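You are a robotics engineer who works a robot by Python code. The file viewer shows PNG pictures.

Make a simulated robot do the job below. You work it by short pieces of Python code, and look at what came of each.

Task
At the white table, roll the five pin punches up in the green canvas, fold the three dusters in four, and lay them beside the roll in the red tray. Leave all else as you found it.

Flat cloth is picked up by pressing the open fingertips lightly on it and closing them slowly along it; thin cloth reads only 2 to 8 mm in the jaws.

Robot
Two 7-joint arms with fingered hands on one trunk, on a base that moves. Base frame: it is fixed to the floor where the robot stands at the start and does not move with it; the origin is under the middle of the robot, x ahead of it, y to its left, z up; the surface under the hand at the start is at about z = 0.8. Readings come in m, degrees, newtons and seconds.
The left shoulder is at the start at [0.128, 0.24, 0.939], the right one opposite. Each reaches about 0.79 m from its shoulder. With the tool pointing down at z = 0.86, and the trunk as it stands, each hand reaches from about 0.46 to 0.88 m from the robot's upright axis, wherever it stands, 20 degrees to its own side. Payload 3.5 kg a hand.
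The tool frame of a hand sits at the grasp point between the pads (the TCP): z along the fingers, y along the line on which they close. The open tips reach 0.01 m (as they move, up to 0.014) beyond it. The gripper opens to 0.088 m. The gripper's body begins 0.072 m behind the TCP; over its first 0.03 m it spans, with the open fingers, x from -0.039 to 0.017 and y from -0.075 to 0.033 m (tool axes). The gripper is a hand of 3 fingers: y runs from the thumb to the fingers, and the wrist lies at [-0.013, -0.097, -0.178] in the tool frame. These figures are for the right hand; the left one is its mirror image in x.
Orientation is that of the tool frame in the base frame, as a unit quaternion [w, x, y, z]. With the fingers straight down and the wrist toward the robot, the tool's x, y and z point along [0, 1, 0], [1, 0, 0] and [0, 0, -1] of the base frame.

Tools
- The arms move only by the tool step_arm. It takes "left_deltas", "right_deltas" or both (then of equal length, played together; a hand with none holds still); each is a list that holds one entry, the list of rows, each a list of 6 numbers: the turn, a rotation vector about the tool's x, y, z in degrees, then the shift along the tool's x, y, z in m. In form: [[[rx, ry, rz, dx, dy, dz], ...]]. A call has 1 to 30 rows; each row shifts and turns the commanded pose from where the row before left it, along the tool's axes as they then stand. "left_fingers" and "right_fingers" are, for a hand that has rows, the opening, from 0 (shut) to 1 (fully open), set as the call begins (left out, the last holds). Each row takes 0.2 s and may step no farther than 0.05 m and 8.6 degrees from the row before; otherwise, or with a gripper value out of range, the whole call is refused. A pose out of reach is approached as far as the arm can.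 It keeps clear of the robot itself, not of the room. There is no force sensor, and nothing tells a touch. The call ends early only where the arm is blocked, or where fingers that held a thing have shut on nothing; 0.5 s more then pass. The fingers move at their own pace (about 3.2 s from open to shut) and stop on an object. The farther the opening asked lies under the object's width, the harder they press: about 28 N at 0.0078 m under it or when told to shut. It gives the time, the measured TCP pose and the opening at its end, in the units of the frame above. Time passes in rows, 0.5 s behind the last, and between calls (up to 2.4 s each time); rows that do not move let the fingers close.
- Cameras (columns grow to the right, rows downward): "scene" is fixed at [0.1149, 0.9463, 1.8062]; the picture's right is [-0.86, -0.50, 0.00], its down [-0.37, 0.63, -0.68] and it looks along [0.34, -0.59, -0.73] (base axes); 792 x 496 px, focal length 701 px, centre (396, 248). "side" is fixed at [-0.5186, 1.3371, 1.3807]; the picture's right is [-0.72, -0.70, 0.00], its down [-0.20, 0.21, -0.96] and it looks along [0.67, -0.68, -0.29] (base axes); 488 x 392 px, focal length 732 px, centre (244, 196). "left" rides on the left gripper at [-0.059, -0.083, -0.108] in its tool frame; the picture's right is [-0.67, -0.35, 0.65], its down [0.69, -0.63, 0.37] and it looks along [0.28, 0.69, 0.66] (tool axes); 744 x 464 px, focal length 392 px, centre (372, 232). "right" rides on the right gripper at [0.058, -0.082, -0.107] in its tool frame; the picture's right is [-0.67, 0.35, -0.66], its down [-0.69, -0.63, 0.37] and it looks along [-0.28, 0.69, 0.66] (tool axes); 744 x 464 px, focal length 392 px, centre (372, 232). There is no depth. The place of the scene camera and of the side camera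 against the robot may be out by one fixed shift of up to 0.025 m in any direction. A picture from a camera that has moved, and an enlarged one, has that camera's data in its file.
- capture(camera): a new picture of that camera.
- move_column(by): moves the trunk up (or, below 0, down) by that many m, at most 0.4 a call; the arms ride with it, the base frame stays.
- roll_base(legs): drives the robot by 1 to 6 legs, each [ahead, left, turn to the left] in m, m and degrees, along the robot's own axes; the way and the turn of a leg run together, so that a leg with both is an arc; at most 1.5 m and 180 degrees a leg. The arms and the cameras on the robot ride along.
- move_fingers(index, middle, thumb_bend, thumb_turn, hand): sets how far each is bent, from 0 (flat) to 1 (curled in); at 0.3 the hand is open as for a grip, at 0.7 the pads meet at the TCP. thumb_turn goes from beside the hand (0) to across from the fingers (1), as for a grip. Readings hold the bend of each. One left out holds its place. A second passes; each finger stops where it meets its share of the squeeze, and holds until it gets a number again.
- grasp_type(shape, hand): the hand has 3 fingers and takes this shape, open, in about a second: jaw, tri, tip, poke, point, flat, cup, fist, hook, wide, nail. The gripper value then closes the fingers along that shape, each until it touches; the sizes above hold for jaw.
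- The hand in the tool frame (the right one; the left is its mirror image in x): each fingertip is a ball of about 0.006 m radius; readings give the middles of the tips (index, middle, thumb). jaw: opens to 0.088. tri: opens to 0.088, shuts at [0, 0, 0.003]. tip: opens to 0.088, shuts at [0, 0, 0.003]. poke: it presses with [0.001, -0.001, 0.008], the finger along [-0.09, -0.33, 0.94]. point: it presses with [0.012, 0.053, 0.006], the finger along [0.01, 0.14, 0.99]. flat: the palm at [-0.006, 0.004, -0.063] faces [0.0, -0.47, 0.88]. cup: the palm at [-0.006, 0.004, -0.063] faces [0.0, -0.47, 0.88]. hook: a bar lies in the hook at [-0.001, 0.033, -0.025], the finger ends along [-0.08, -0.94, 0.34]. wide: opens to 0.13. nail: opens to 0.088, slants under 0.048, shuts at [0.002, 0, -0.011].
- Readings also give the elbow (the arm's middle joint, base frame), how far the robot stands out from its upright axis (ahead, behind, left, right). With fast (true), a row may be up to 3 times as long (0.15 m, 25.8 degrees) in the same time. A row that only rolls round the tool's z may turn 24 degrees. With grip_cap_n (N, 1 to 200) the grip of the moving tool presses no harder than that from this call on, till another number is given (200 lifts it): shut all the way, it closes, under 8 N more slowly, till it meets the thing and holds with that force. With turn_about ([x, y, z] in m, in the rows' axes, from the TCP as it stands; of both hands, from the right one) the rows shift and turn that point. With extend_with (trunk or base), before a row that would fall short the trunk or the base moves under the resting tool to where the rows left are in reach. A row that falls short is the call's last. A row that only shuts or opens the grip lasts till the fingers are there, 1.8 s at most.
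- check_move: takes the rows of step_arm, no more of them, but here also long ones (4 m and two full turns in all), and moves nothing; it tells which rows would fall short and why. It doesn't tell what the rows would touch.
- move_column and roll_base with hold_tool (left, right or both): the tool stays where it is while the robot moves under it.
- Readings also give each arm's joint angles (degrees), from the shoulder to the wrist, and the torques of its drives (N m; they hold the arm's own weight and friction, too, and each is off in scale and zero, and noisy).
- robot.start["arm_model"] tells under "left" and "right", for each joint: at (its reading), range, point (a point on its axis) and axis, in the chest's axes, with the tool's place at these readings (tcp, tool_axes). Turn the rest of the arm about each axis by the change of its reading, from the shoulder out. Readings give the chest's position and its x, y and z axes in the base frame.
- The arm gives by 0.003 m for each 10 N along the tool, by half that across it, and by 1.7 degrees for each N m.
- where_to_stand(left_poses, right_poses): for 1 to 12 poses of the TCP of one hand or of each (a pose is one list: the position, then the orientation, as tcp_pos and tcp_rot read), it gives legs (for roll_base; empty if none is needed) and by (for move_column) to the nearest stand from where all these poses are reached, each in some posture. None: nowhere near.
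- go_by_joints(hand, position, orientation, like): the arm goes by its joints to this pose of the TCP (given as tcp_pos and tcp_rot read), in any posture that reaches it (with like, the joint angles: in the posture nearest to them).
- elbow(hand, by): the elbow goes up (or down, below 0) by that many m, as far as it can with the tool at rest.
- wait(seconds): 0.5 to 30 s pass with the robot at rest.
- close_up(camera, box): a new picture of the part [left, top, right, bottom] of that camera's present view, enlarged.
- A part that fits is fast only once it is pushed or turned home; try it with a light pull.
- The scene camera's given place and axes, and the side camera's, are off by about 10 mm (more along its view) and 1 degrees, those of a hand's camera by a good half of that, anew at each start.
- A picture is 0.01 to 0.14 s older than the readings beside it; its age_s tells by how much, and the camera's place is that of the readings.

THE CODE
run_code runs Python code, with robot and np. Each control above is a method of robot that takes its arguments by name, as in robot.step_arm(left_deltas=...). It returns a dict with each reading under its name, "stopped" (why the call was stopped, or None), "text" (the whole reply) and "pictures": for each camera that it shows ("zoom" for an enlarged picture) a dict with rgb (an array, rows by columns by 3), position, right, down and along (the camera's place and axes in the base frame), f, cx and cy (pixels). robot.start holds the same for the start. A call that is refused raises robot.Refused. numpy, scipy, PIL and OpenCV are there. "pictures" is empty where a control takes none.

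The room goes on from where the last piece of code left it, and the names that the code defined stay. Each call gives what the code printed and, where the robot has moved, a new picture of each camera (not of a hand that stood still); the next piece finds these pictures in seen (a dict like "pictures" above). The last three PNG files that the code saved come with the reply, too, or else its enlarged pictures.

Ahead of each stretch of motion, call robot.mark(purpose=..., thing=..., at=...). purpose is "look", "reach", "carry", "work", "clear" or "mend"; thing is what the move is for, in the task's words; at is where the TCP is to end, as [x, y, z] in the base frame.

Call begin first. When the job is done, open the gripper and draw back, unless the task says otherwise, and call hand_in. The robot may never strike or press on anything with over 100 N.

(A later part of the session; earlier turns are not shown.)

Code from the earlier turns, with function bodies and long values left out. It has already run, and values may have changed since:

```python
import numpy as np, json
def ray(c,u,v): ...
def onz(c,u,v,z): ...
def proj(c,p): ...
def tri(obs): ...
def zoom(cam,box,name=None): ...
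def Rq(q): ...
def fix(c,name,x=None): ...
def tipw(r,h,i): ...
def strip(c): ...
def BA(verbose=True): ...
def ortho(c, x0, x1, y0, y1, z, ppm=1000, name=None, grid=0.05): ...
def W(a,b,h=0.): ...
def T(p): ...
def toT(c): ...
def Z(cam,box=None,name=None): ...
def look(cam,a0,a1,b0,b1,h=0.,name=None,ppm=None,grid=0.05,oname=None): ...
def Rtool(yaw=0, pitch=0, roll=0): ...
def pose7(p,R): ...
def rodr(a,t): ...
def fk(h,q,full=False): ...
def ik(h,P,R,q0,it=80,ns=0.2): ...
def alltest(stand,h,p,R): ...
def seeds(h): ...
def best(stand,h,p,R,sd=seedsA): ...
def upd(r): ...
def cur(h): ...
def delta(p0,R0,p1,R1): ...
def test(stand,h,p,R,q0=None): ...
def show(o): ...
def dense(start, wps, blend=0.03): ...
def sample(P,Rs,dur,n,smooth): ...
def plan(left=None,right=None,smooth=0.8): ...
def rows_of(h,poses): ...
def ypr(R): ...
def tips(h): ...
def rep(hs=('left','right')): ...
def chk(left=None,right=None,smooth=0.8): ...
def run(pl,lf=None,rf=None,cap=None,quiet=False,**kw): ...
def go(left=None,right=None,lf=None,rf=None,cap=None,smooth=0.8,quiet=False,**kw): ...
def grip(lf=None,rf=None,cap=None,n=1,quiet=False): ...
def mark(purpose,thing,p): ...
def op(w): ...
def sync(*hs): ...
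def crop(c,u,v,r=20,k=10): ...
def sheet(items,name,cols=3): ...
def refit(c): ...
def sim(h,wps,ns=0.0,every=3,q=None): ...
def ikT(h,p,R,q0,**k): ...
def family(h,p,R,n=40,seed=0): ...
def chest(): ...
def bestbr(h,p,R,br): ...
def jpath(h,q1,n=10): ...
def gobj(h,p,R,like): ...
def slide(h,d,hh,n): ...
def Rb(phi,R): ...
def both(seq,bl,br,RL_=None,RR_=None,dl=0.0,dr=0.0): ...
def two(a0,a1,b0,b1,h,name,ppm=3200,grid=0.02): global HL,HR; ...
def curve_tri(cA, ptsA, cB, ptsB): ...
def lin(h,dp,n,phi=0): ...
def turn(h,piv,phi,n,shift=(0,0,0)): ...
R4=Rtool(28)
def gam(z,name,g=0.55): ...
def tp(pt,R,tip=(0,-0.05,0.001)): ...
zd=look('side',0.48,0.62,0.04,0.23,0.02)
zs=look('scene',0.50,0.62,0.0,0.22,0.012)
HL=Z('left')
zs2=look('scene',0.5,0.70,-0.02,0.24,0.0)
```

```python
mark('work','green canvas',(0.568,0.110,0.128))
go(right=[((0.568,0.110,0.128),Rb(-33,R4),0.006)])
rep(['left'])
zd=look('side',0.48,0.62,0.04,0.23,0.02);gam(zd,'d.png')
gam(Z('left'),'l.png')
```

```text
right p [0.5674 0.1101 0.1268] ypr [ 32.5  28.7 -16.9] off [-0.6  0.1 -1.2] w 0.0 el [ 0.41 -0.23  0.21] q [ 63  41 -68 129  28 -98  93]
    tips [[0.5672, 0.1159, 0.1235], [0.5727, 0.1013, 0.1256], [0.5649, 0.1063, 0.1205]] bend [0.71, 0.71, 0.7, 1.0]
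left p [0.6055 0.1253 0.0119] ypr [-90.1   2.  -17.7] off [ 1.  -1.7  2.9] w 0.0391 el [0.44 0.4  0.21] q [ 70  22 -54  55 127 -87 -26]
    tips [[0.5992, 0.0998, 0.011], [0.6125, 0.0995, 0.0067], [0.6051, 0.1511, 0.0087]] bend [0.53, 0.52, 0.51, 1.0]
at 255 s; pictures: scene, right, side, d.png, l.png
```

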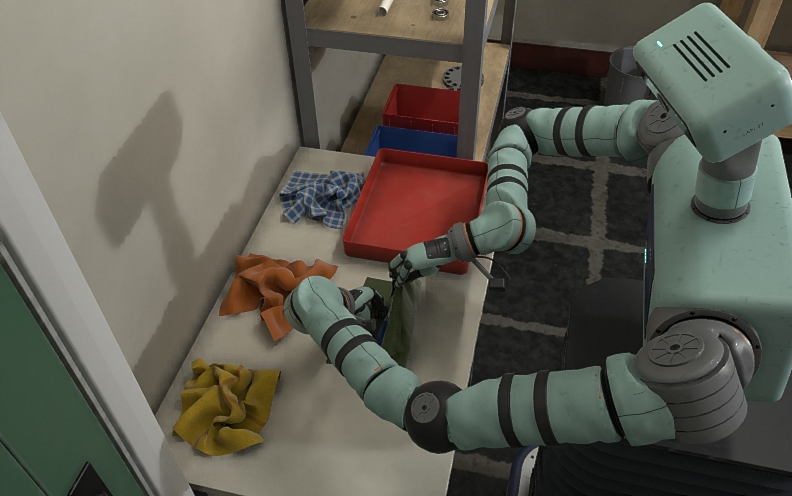

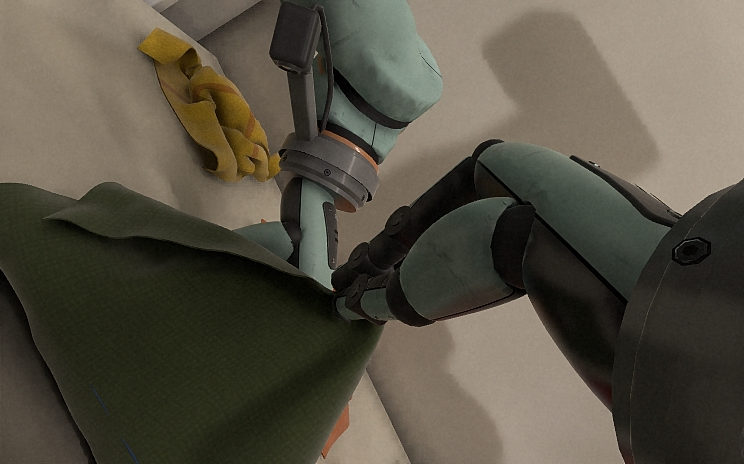

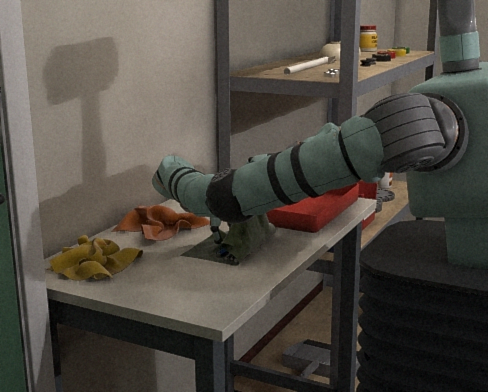

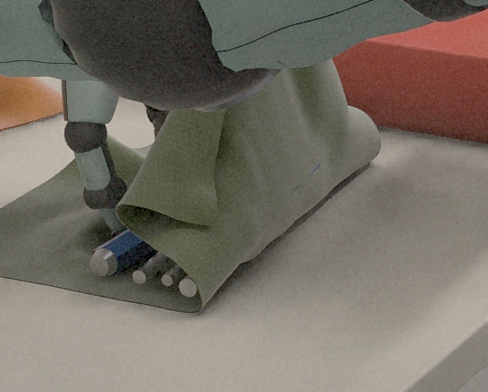

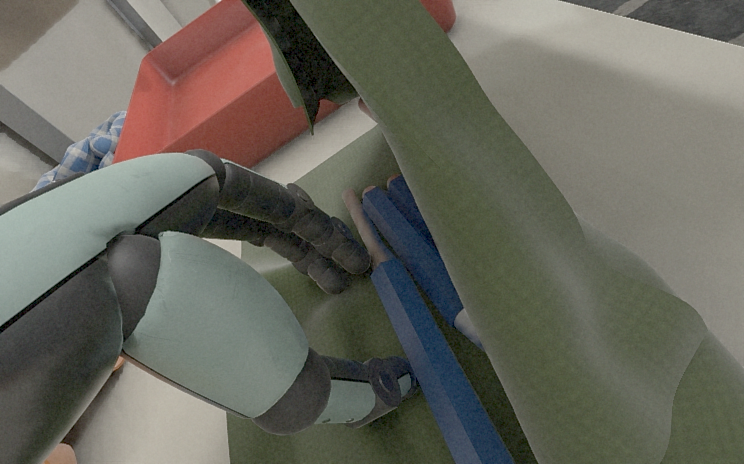

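```python
cr=Z('right');HL=Z('left')
print(tri([(zd,296,189),(cr,98,397)]),tri([(zd,314,169),(cr,130,452)]))
for h in (0.022,0.026,0.03,0.034): print(h,onz(HL,365,106,h),onz(HL,700,322,h))
zs=look('scene',0.50,0.62,0.0,0.22,0.012);gam(zs,'s.png',0.5)
zd2=look('side',0.53,0.61,0.17,0.22,0.005);gam(zd2,'d.png',0.5)
```

```text
(array([0.5382, 0.1166, 0.026 ]), array([0.0004, 0.0004])) (array([0.5411, 0.0929, 0.0269]), array([0.0001, 0.0001]))
0.022 [0.5564 0.0186 0.022 ] [0.5315 0.1858 0.022 ]
0.026 [0.5572 0.026  0.026 ] [0.5333 0.1868 0.026 ]
0.03 [0.558  0.0334 0.03  ] [0.535  0.1878 0.03  ]
0.034 [0.5587 0.0409 0.034 ] [0.5367 0.1888 0.034 ]
at 255 s; pictures: s.png, d.png
```

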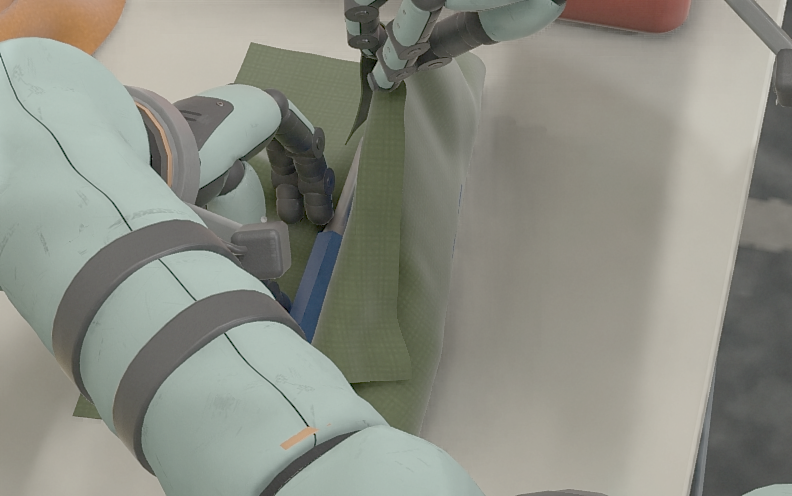

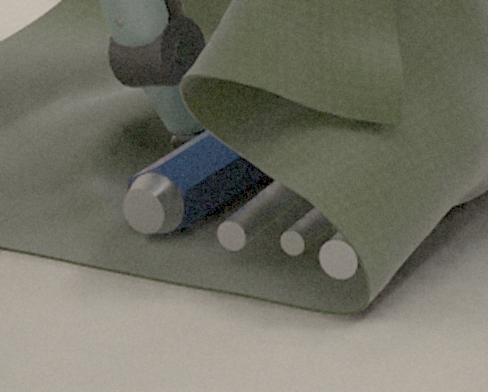

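```python
wp=[((0.594,0.106,0.118),Rb(-38,R4),0.006)]
r=robot.check_move(right_deltas=[rows_of('right',plan(right=wp)['right'])]);print(r['text'][:200])
if 'every row' in r['text']:
    mark('work','green canvas',wp[0][0])
    go(right=wp)
    rep(['left'])
    zd=look('side',0.48,0.62,0.04,0.23,0.02);gam(zd,'d.png')
    gam(Z('left'),'l.png')
    cr=Z('right');gam(cr,'r.png')
```

```text
every row is in reach
right fingertips at the last pose, as now bent (base frame): [[0.539, 0.273, 0.913], [0.549, 0.261, 0.917], [0.54, 0.263, 0.911]]
right p [0.5934 0.1056 0.1172] ypr [ 33.9  33.  -20. ] off [-0.6 -0.4 -0.8] w 0.0 el [ 0.4  -0.24  0.21] q [ 63  42 -72 125  18 -91  93]
    tips [[0.5935, 0.1115, 0.1139], [0.5988, 0.0969, 0.1164], [0.5914, 0.1019, 0.1107]] bend [0.71, 0.71, 0.7, 1.0]
left p [0.6055 0.1253 0.0119] ypr [-90.1   2.  -17.7] off [ 1.  -1.7  2.9] w 0.0391 el [0.44 0.4  0.21] q [ 70  22 -54  55 127 -87 -26]
    tips [[0.5992, 0.0998, 0.011], [0.6125, 0.0995, 0.0067], [0.6051, 0.1511, 0.0087]] bend [0.53, 0.52, 0.51, 1.0]
at 257 s; pictures: scene, right, side, d.png, l.png, r.png
```

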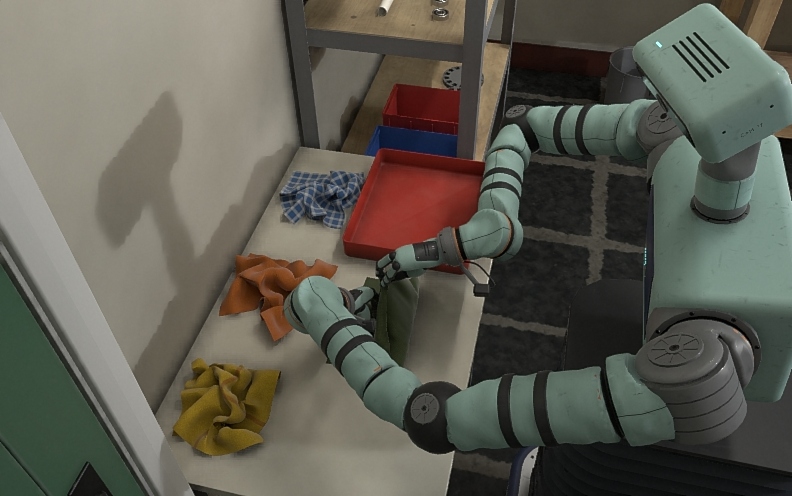

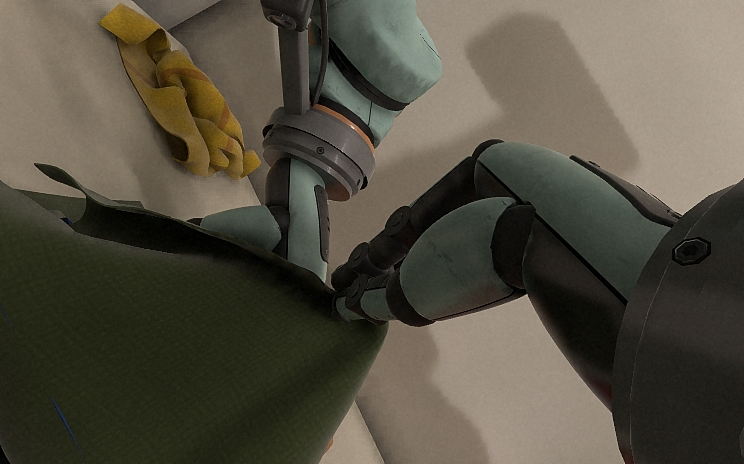

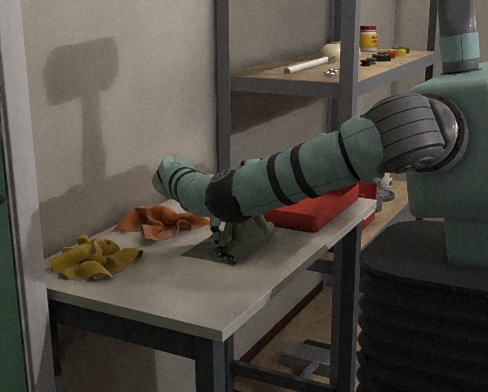

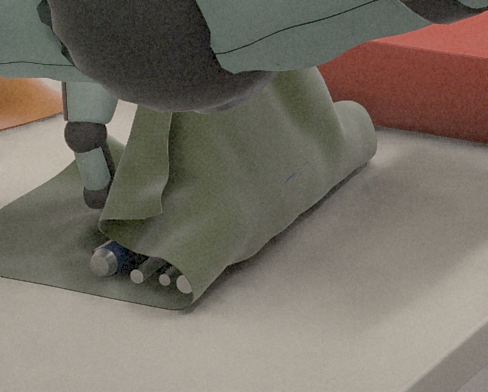

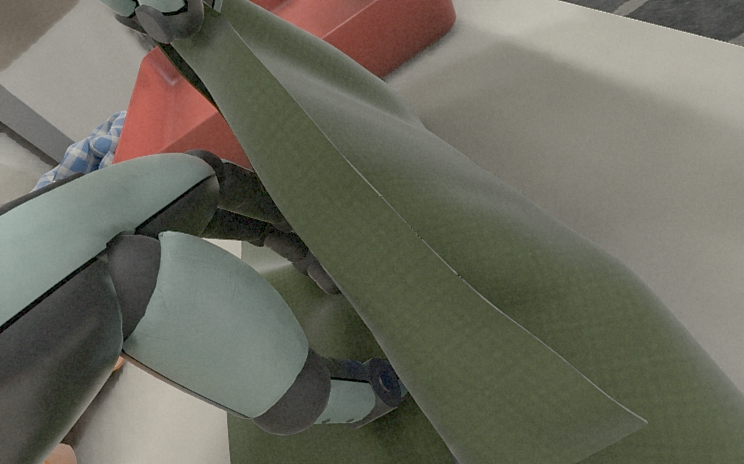

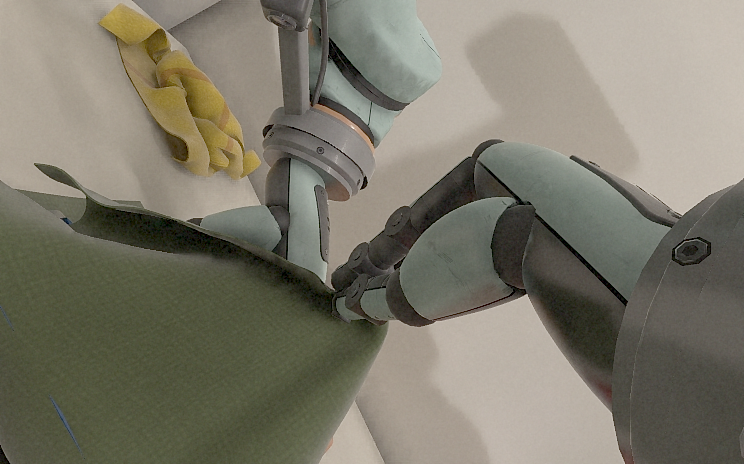

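```python
zd3=Z('side',[225,222,280,266]);gam(zd3,'d.png',0.5)
print(tri([(zd,287,183),(cr,52,400)]),tri([(zd,297,171),(cr,77,445)]))
zs=look('scene',0.50,0.62,0.0,0.22,0.012);gam(zs,'s.png',0.5)
```

```text
(array([0.5423, 0.1178, 0.0288]), array([0.0007, 0.0007])) (array([0.5448, 0.1026, 0.0287]), array([0.0003, 0.0003]))
at 257 s; pictures: d.png, s.png
```

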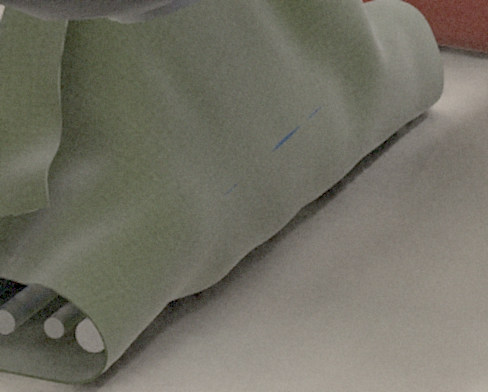

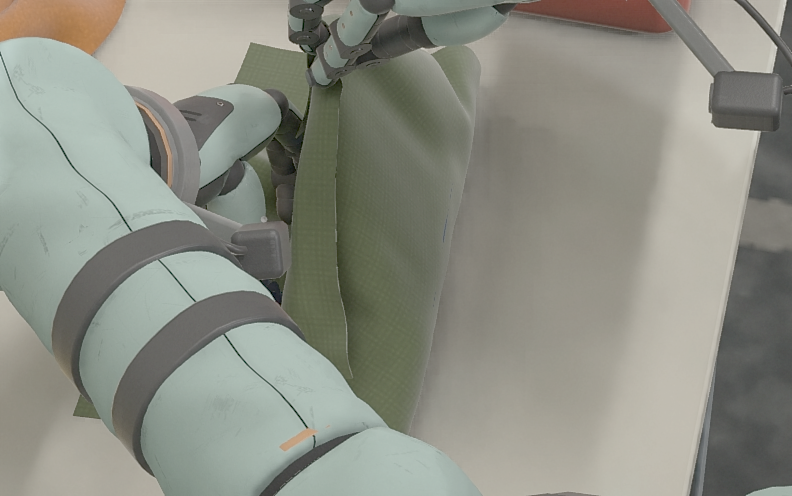

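```python
wp=[((0.596,0.104,0.133),Rb(-39,R4),0.004)]
mark('work','green canvas',wp[0][0])
go(right=wp)
rep(['left'])
zd=look('side',0.48,0.62,0.04,0.23,0.02);gam(zd,'d.png')
gam(Z('left'),'l.png')
cr=Z('right');gam(cr,'r.png')
```

```text
right p [0.5951 0.1042 0.1317] ypr [ 34.3  33.6 -20.7] off [-0.9  0.2 -1.3] w 0.0 el [ 0.41 -0.24  0.22] q [ 64  42 -70 126  20 -92  92]
    tips [[0.5952, 0.1101, 0.1284], [0.6005, 0.0954, 0.131], [0.5932, 0.1004, 0.1252]] bend [0.71, 0.71, 0.7, 1.0]
left p [0.6055 0.1253 0.0119] ypr [-90.1   2.  -17.7] off [ 1.  -1.7  2.9] w 0.0391 el [0.44 0.4  0.21] q [ 70  22 -54  55 127 -87 -26]
    tips [[0.5992, 0.0998, 0.011], [0.6125, 0.0995, 0.0067], [0.6051, 0.1511, 0.0087]] bend [0.53, 0.52, 0.51, 1.0]
at 258 s; pictures: scene, right, side, d.png, l.png, r.png
```

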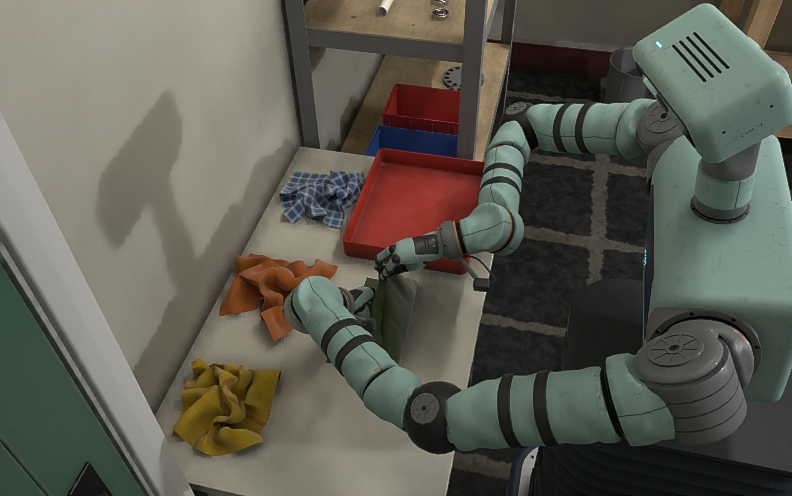

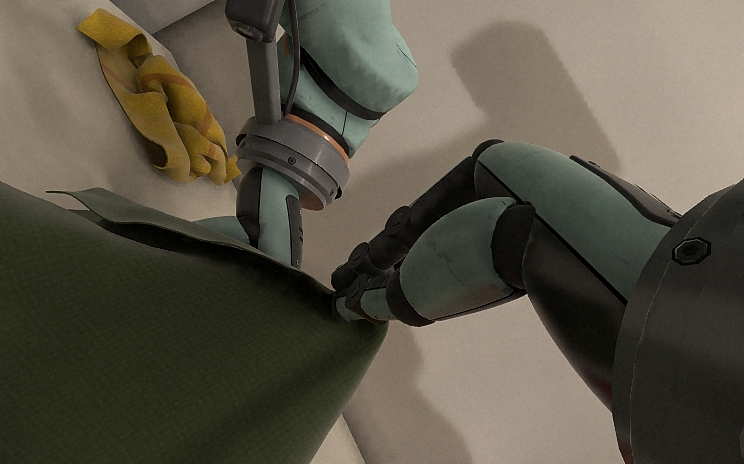

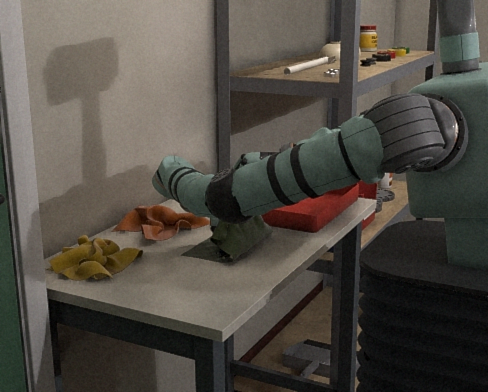

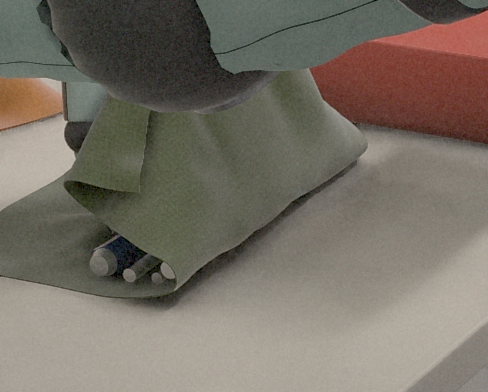

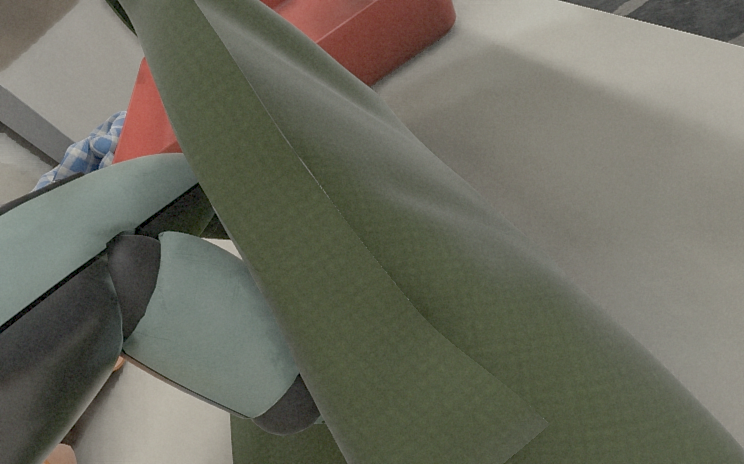

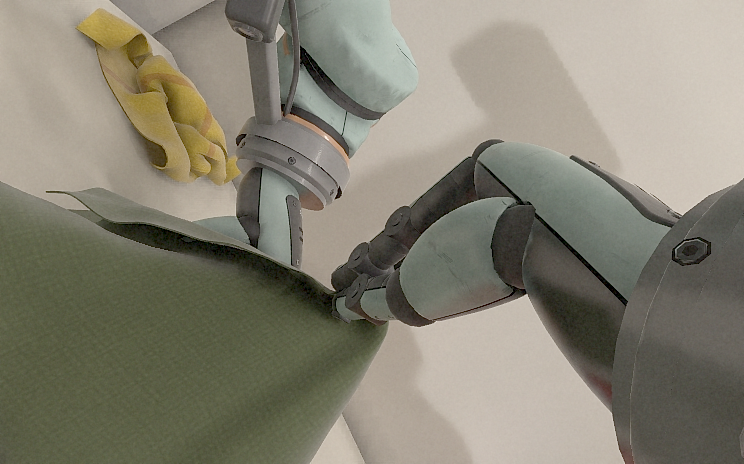

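```python
zd2=look('side',0.54,0.61,0.17,0.22,0.005);gam(zd2,'d.png',0.42)
zs=look('scene',0.50,0.62,0.0,0.22,0.012);gam(zs,'s.png',0.5)
```

```text
at 258 s; pictures: d.png, s.png
```

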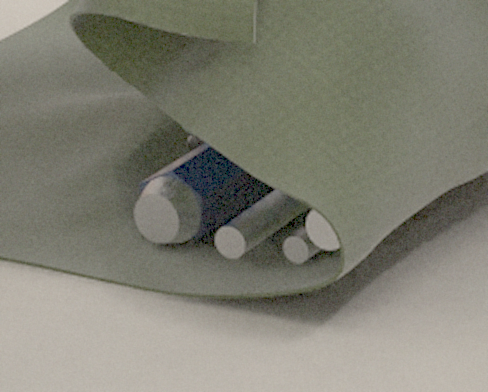

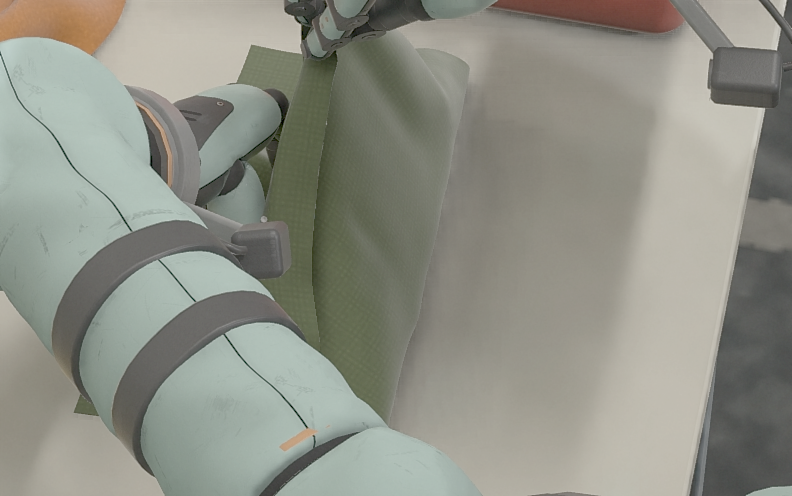

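```python
wp=[((0.597,0.108,0.149),Rb(-40,R4),0.004)]
mark('work','green canvas',wp[0][0])
go(right=wp)
rep(['left'])
zd=look('side',0.48,0.62,0.04,0.23,0.02);gam(zd,'d.png')
zd2=look('side',0.54,0.61,0.17,0.22,0.005);gam(zd2,'d2.png',0.42)
zs=look('scene',0.50,0.62,0.0,0.22,0.012);gam(zs,'s.png',0.5)
```

```text
right p [0.5966 0.1076 0.1486] ypr [ 34.8  34.7 -21.7] off [-0.4 -0.4 -0.4] w 0.0 el [ 0.41 -0.24  0.23] q [ 65  42 -69 126  22 -94  92]
    tips [[0.5968, 0.1135, 0.1453], [0.602, 0.0989, 0.1481], [0.5949, 0.1039, 0.142]] bend [0.71, 0.71, 0.7, 1.0]
left p [0.6055 0.1253 0.012 ] ypr [-90.1   2.  -17.7] off [ 1.  -1.7  3. ] w 0.0391 el [0.44 0.4  0.21] q [ 70  22 -54  55 127 -87 -26]
    tips [[0.5992, 0.0998, 0.0111], [0.6125, 0.0995, 0.0068], [0.6055, 0.1516, 0.0087]] bend [0.53, 0.52, 0.51, 1.0]
at 260 s; pictures: scene, right, side, d.png, d2.png, s.png
```

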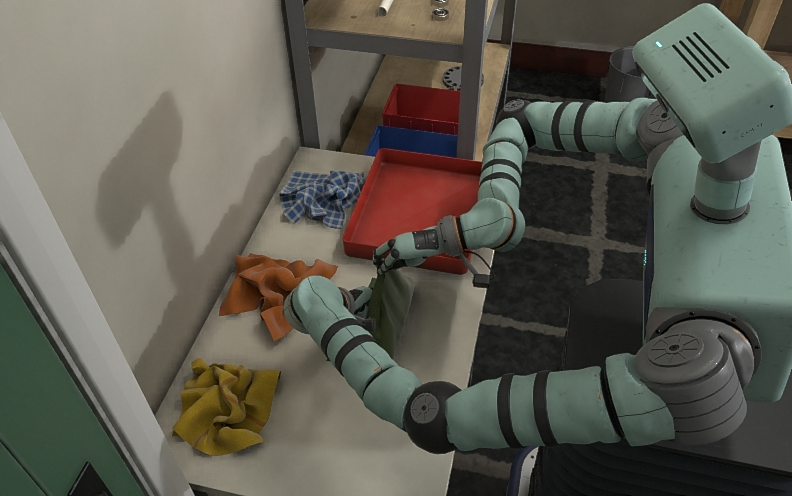

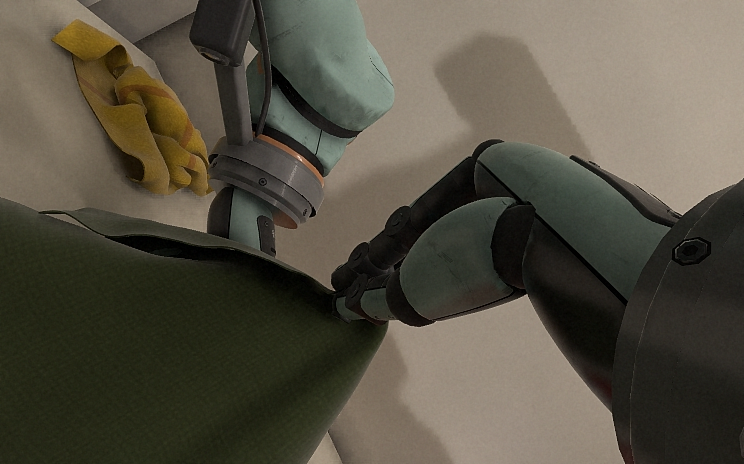

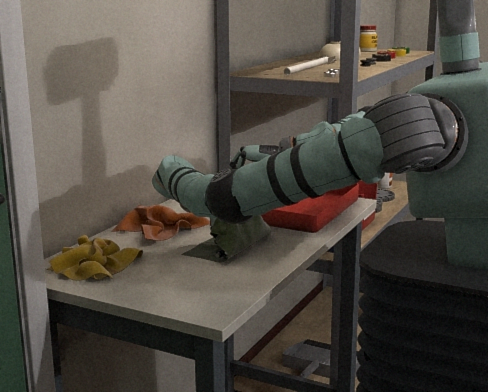

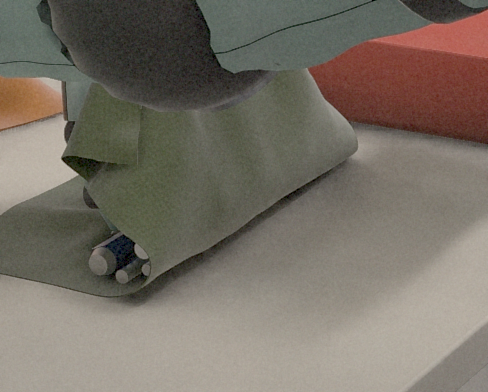

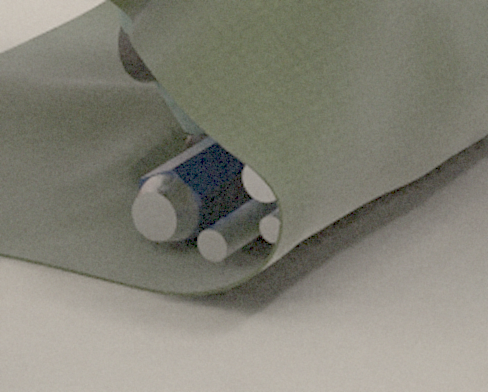

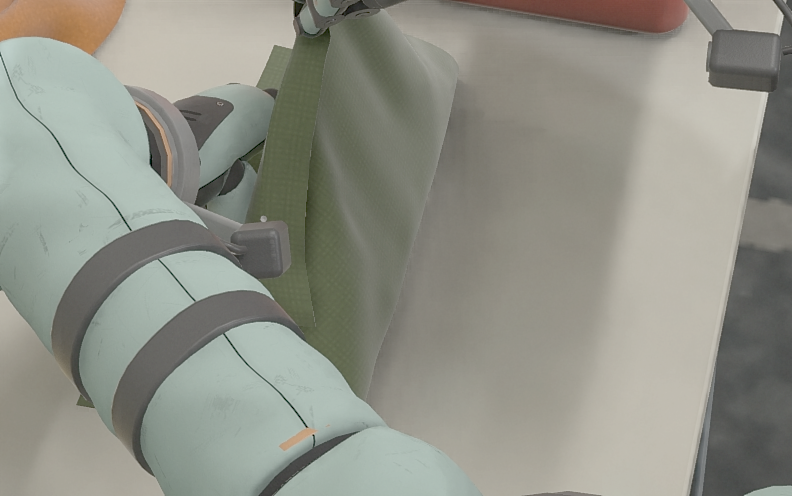

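```python
for u,v in [(458,72),(440,150),(425,200),(408,270),(392,330),(372,390)]: print(np.round(onz(zs,u,v,0.015),4))
for u,v in [(356,153),(300,186),(260,213),(213,248),(160,277)]: print('side',np.round(onz(zd,u,v,0.004),4))
for nm,(u,v,b) in dict(P2=(154,217,0.192),P4=(212,245,0.201),P5=(270,228,0.199),P3=(260,183,0.205)).items():
    o=zd2['position'];d=zd2['along']+zd2['right']*(u-zd2['cx'])/zd2['f']+zd2['down']*(v-zd2['cy'])/zd2['f'];print(nm,np.round(o+d*(b-o[1])/d[1],4))
zd3=look('side',0.54,0.58,0.0,0.13,0.01);gam(zd3,'d.png',0.5)
```

```text
[0.5601 0.0134 0.015 ]
[0.5576 0.0581 0.015 ]
[0.5576 0.0861 0.015 ]
[0.5559 0.1235 0.015 ]
[0.555  0.1546 0.015 ]
[0.5557 0.1849 0.015 ]
side [0.5615 0.0081 0.004 ]
side [0.5647 0.06   0.004 ]
side [0.565  0.0994 0.004 ]
side [0.5633 0.1471 0.004 ]
side [0.5674 0.1876 0.004 ]
P2 [0.5956 0.192  0.006 ]
P4 [0.5785 0.201  0.0069]
P5 [0.5677 0.199  0.0113]
P3 [0.5662 0.205  0.0222]
at 260 s; pictures: d.png
```

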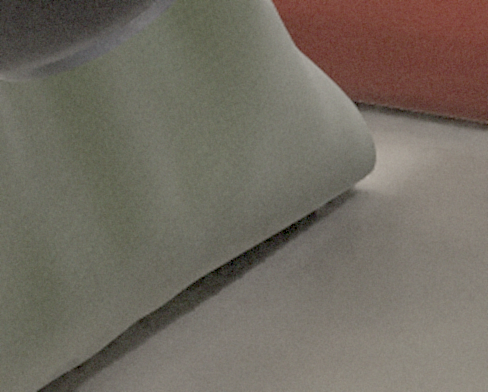

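```python
wp=[((0.622,0.108,0.148),Rb(-43,R4),0.006)]
r=robot.check_move(right_deltas=[rows_of('right',plan(right=wp)['right'])]);print(r['text'][:200])
if 'every row' in r['text']:
    mark('work','green canvas',wp[0][0])
    go(right=wp)
    rep(['left'])
    zd=look('side',0.48,0.62,0.04,0.23,0.02);gam(zd,'d.png')
    zd2=look('side',0.54,0.61,0.17,0.22,0.005);gam(zd2,'d2.png',0.42)
    zs=look('scene',0.50,0.62,0.0,0.22,0.012);gam(zs,'s.png',0.5)
```

```text
every row is in reach
right fingertips at the last pose, as now bent (base frame): [[0.565, 0.282, 0.944], [0.575, 0.271, 0.948], [0.567, 0.273, 0.941]]
right p [0.6209 0.1077 0.1477] ypr [ 35.7  37.  -23.4] off [-1.1 -0.3 -0.3] w 0.0 el [ 0.41 -0.23  0.23] q [ 66  42 -70 122  17 -89  92]
    tips [[0.6212, 0.1135, 0.1445], [0.6263, 0.0989, 0.1474], [0.6194, 0.1039, 0.141]] bend [0.71, 0.71, 0.7, 1.0]
left p [0.6055 0.1253 0.0119] ypr [-90.1   2.  -17.7] off [ 1.  -1.7  2.9] w 0.0391 el [0.44 0.4  0.21] q [ 70  22 -54  55 127 -87 -26]
    tips [[0.5992, 0.0998, 0.011], [0.6125, 0.0995, 0.0067], [0.6055, 0.1516, 0.0086]] bend [0.53, 0.52, 0.51, 1.0]
at 262 s; pictures: scene, right, side, d.png, d2.png, s.png
```

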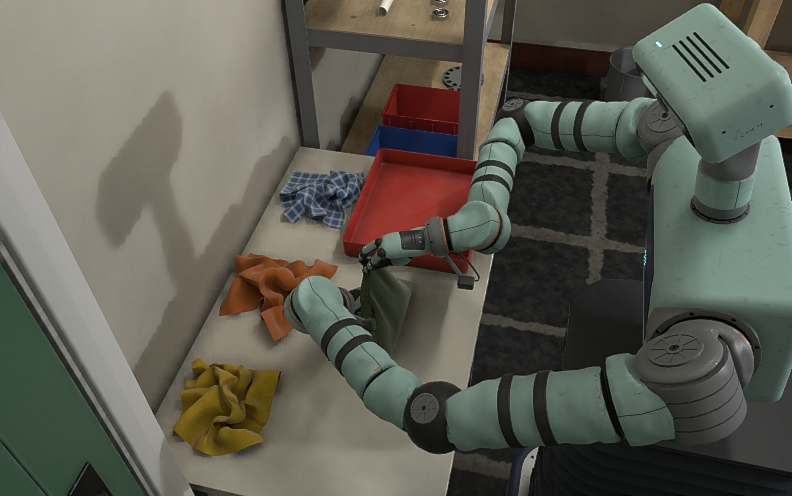

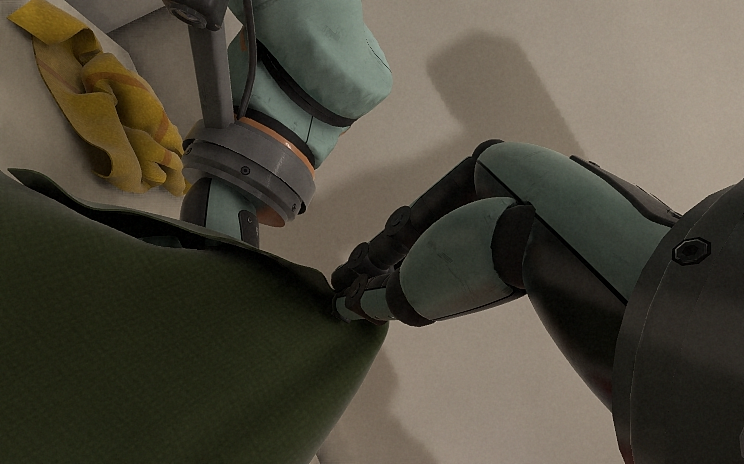

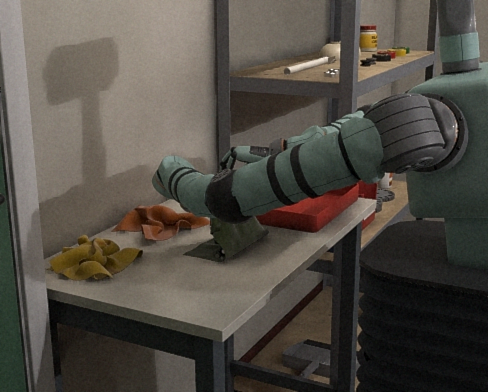

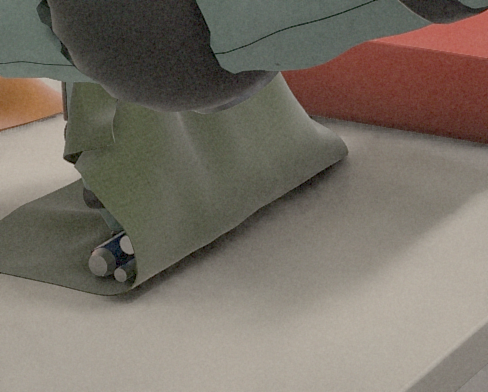

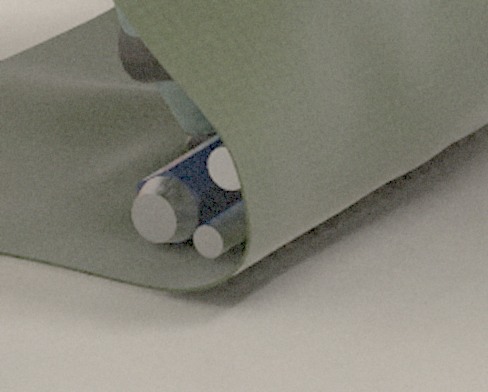

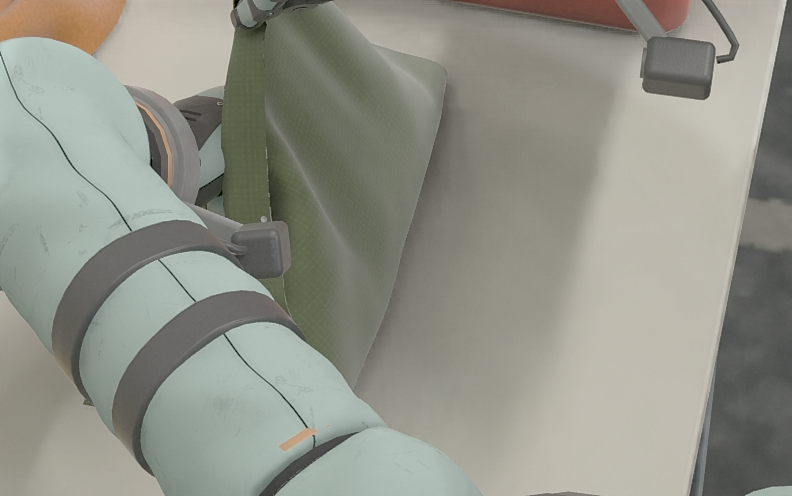

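```python
wp=[((0.575,0.109,0.150),Rb(-34,R4),0.010),((0.515,0.11,0.137),Rb(-22,R4),0.015),((0.47,0.11,0.105),Rb(-12,R4),0.02)]
mark('work','green canvas',(0.43,0.11,0.02))
go(right=wp)
zd=look('side',0.48,0.62,0.04,0.23,0.02);gam(zd,'d.png')
gam(Z('left'),'l.png')
zs=look('scene',0.48,0.62,0.0,0.22,0.012);gam(zs,'s.png',0.5)
```

```text
right p [0.4692 0.1096 0.1045] ypr [28.7 10.7 -5.8] off [-0.8 -0.4 -0.5] w 0.0 el [ 0.4  -0.22  0.19] q [  58   36  -63  140   58 -119  105]
    tips [[0.4678, 0.1155, 0.1015], [0.4737, 0.1009, 0.1015], [0.4646, 0.1059, 0.0995]] bend [0.71, 0.71, 0.7, 1.0]
at 265 s; pictures: scene, right, side, d.png, l.png, s.png
```

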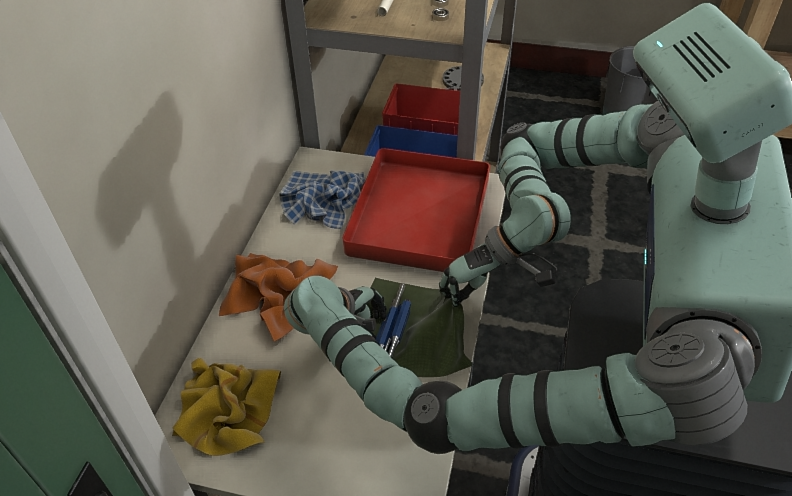

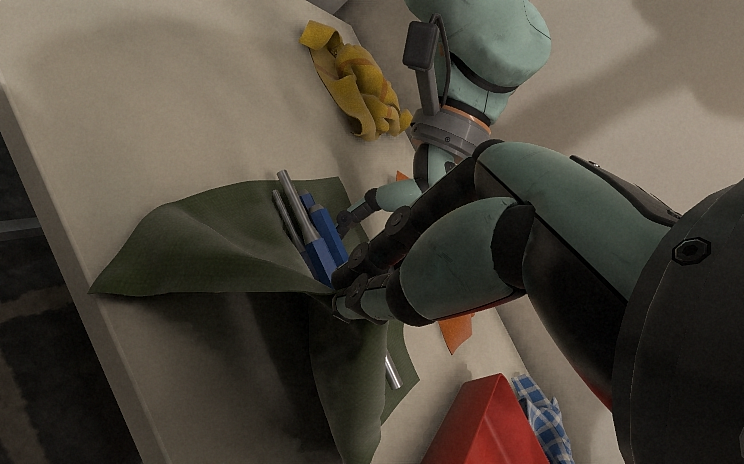

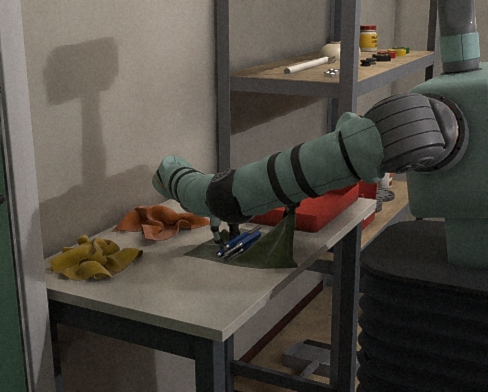

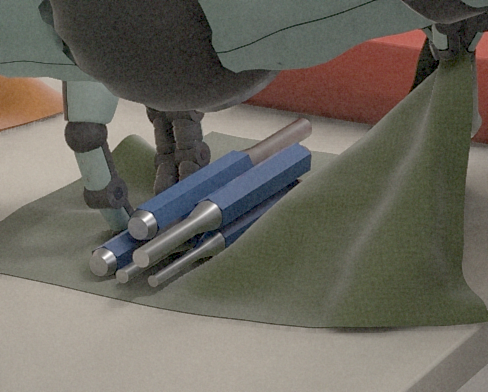

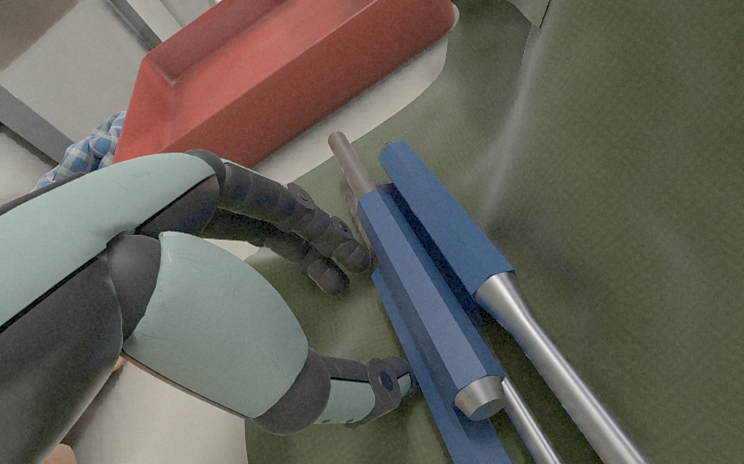

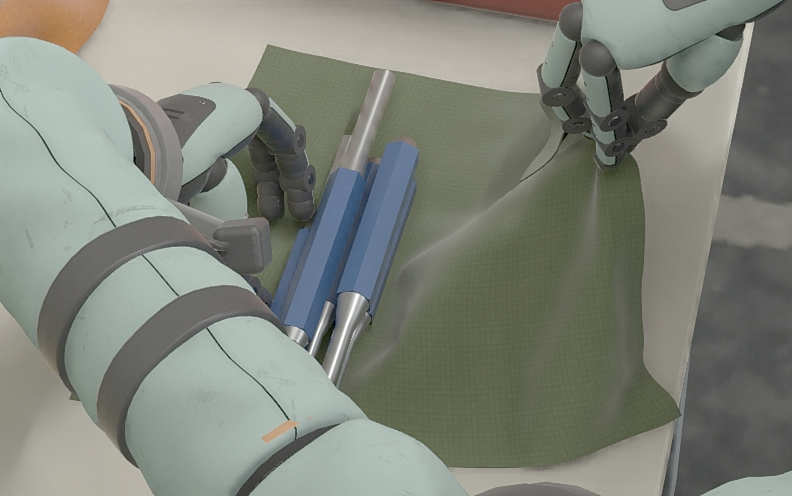

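```python
for yw in (0,8,15):
    Rf=Rtool(yw)
    wp=[((0.445,0.108,0.075),Rb(-6,Rtool(yw)),0.015),((0.424,0.108,0.022),Rf,0.015)]
    r=robot.check_move(right_deltas=[rows_of('right',plan(right=wp)['right'])]);print(yw,r['text'][:300])
    sim('right',wp,every=3)
print([j['range'] for j in robot.start['arm_model']['right']['joints']] if 'joints' in robot.start['arm_model']['right'] else robot.start['arm_model']['right'])
```

```text
0 every row is in reach
right fingertips at the last pose, as now bent (base frame): [[0.375, 0.228, 0.818], [0.38, 0.212, 0.817], [0.371, 0.219, 0.817]]
0 [0.47 0.11 0.1 ] err 0.000 m 6 [  58   35  -63  138   59 -121  107] el [ 0.4  -0.22  0.18] wr [0.35 0.06 0.26]
3 [0.45 0.11 0.08] err 0.000 m 8 [  50   25  -62  136   69 -151  135] el [ 0.37 -0.18  0.13] wr [0.33 0.08 0.25]
6 [0.44 0.11 0.05] err 0.000 m 6 [  44   21  -62  133   71 -158  145] el [ 0.34 -0.17  0.1 ] wr [0.33 0.1  0.22]
9 [0.42 0.11 0.02] err 0.000 m 13 [  45   24  -67  131   66 -149  143] el [ 0.35 -0.18  0.11] wr [0.33 0.1  0.2 ]
8 every row is in reach
right fingertips at the last pose, as now bent (base frame): [[0.374, 0.228, 0.818], [0.381, 0.213, 0.817], [0.371, 0.218, 0.817]]
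0 [0.47 0.11 0.1 ] err 0.000 m 6 [  58   35  -63  138   59 -121  107] el [ 0.4  -0.22  0.18] wr [0.35 0.06 0.26]
3 [0.45 0.11 0.07] err 0.000 m 8 [  51   27  -63  136   67 -145  132] el [ 0.37 -0.18  0.13] wr [0.33 0.08 0.24]
6 [0.43 0.11 0.04] err 0.000 m 10 [  48   27  -67  134   62 -139  131] el [ 0.36 -0.19  0.12] wr [0.33 0.08 0.21]
8 [0.42 0.11 0.02] err 0.000 m 11 [  47   28  -68  133   60 -136  130] el [ 0.36 -0.19  0.12] wr [0.33 0.08 0.2 ]
15 every row is in reach
right fingertips at the last pose, as now bent (base frame): [[0.374, 0.227, 0.818], [0.382, 0.214, 0.817], [0.372, 0.218, 0.817]]
0 [0.47 0.11 0.1 ] err 0.000 m 6 [  58   36  -63  138   58 -120  106] el [ 0.4  -0.22  0.18] wr [0.35 0.06 0.26]
3 [0.44 0.11 0.07] err 0.000 m 7 [  53   30  -64  137   63 -134  122] el [ 0.38 -0.2   0.15] wr [0.34 0.07 0.24]
6 [0.43 0.11 0.04] err 0.000 m 9 [  50   31  -68  135   58 -128  121] el [ 0.37 -0.21  0.14] wr [0.33 0.07 0.21]
8 [0.42 0.11 0.02] err 0.000 m 10 [  49   31  -69  134   57 -126  120] el [ 0.36 -0.21  0.13] wr [0.33 0.07 0.2 ]
{'at': [151.49, 51.94, -74.3, 108.91, -123.94, 119.33, -130.36], 'range': [[-66.0, 170.0], [-23.0, 147.0], [-147.0, 147.0], [2.0, 144.0], [-164.0, 164.0], [-164.0, 164.0], [-172.0, 172.0]], 'point': [[0.0357, -0.1743, -0.0003], [0.0451, -0.2306, 0.0354], [0.0802, -0.2606, 0.1131], [0.1628, -0.3036, 0.3044], [0.164, -0.2131, 0.3361], [0.1436, -0.02, 0.3466], [0.1919, -0.02, 0.3203]], 'axis': [[-0.0007, -0.9557, 0.2943], [0.8807, -0.14, -0.4525], [0.3887, -0.332, 0.8595], [-0.9211, -0.1176, 0.3712], [-0.105, 0.993, 0.054], [0.1234, 0.5613, -0.8184], [0.8783, 0.0009, -0.4781]], 'slides': [False, False, False, False, False, False, False], 'tcp': [0.3054, -0.0072, 0.2248], 'tool_axes': [[-0.0008, 1.0, 0.0005], [0.9104, 0.0005, 0.4137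], [0.4137, 0.0008, -0.9104]]}
at 265 s; pictures: scene, side
```

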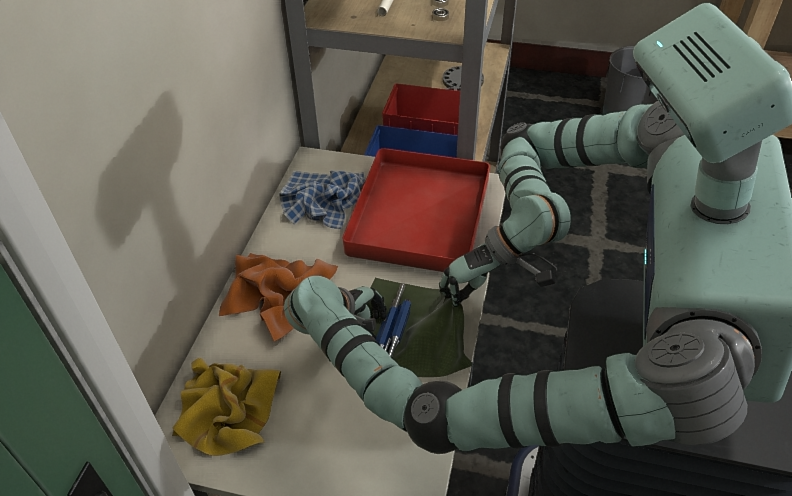

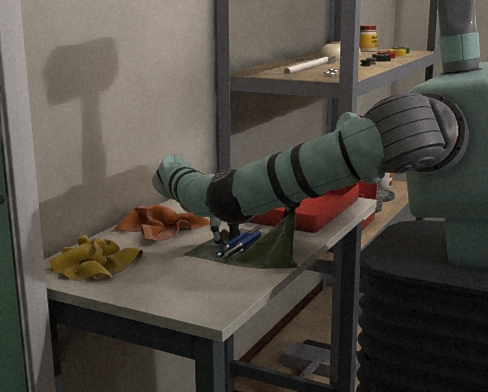

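```python
R5=Rtool(9)
wp=[((0.445,0.108,0.075),Rb(-6,R5),0.015),((0.424,0.108,0.022),R5,0.015)]
go(right=wp)
zs=look('scene',0.40,0.68,-0.01,0.23,0.0,None,'a.png',ppm=3000);gam(zs,'s.png',0.5)
gam(Z('left'),'l.png')
```

```text
right p [0.4243 0.108  0.0215] ypr [ 8.8  0.2 -0. ] off [ 0.3  0.  -0.5] w 0.0 el [ 0.36 -0.19  0.12] q [  47   28  -69  134   60 -136  130]
    tips [[0.4243, 0.1142, 0.0189], [0.425, 0.0985, 0.0176], [0.4178, 0.1063, 0.0176]] bend [0.71, 0.71, 0.7, 1.0]
Traceback (most recent call last):
  File "code126", line 4, in <module>
    zs=look('scene',0.40,0.68,-0.01,0.23,0.0,None,'a.png',ppm=3000);gam(zs,'s.png',0.5)
TypeError: look() got multiple values for argument 'ppm'
at 268 s; pictures: scene, right, side
```

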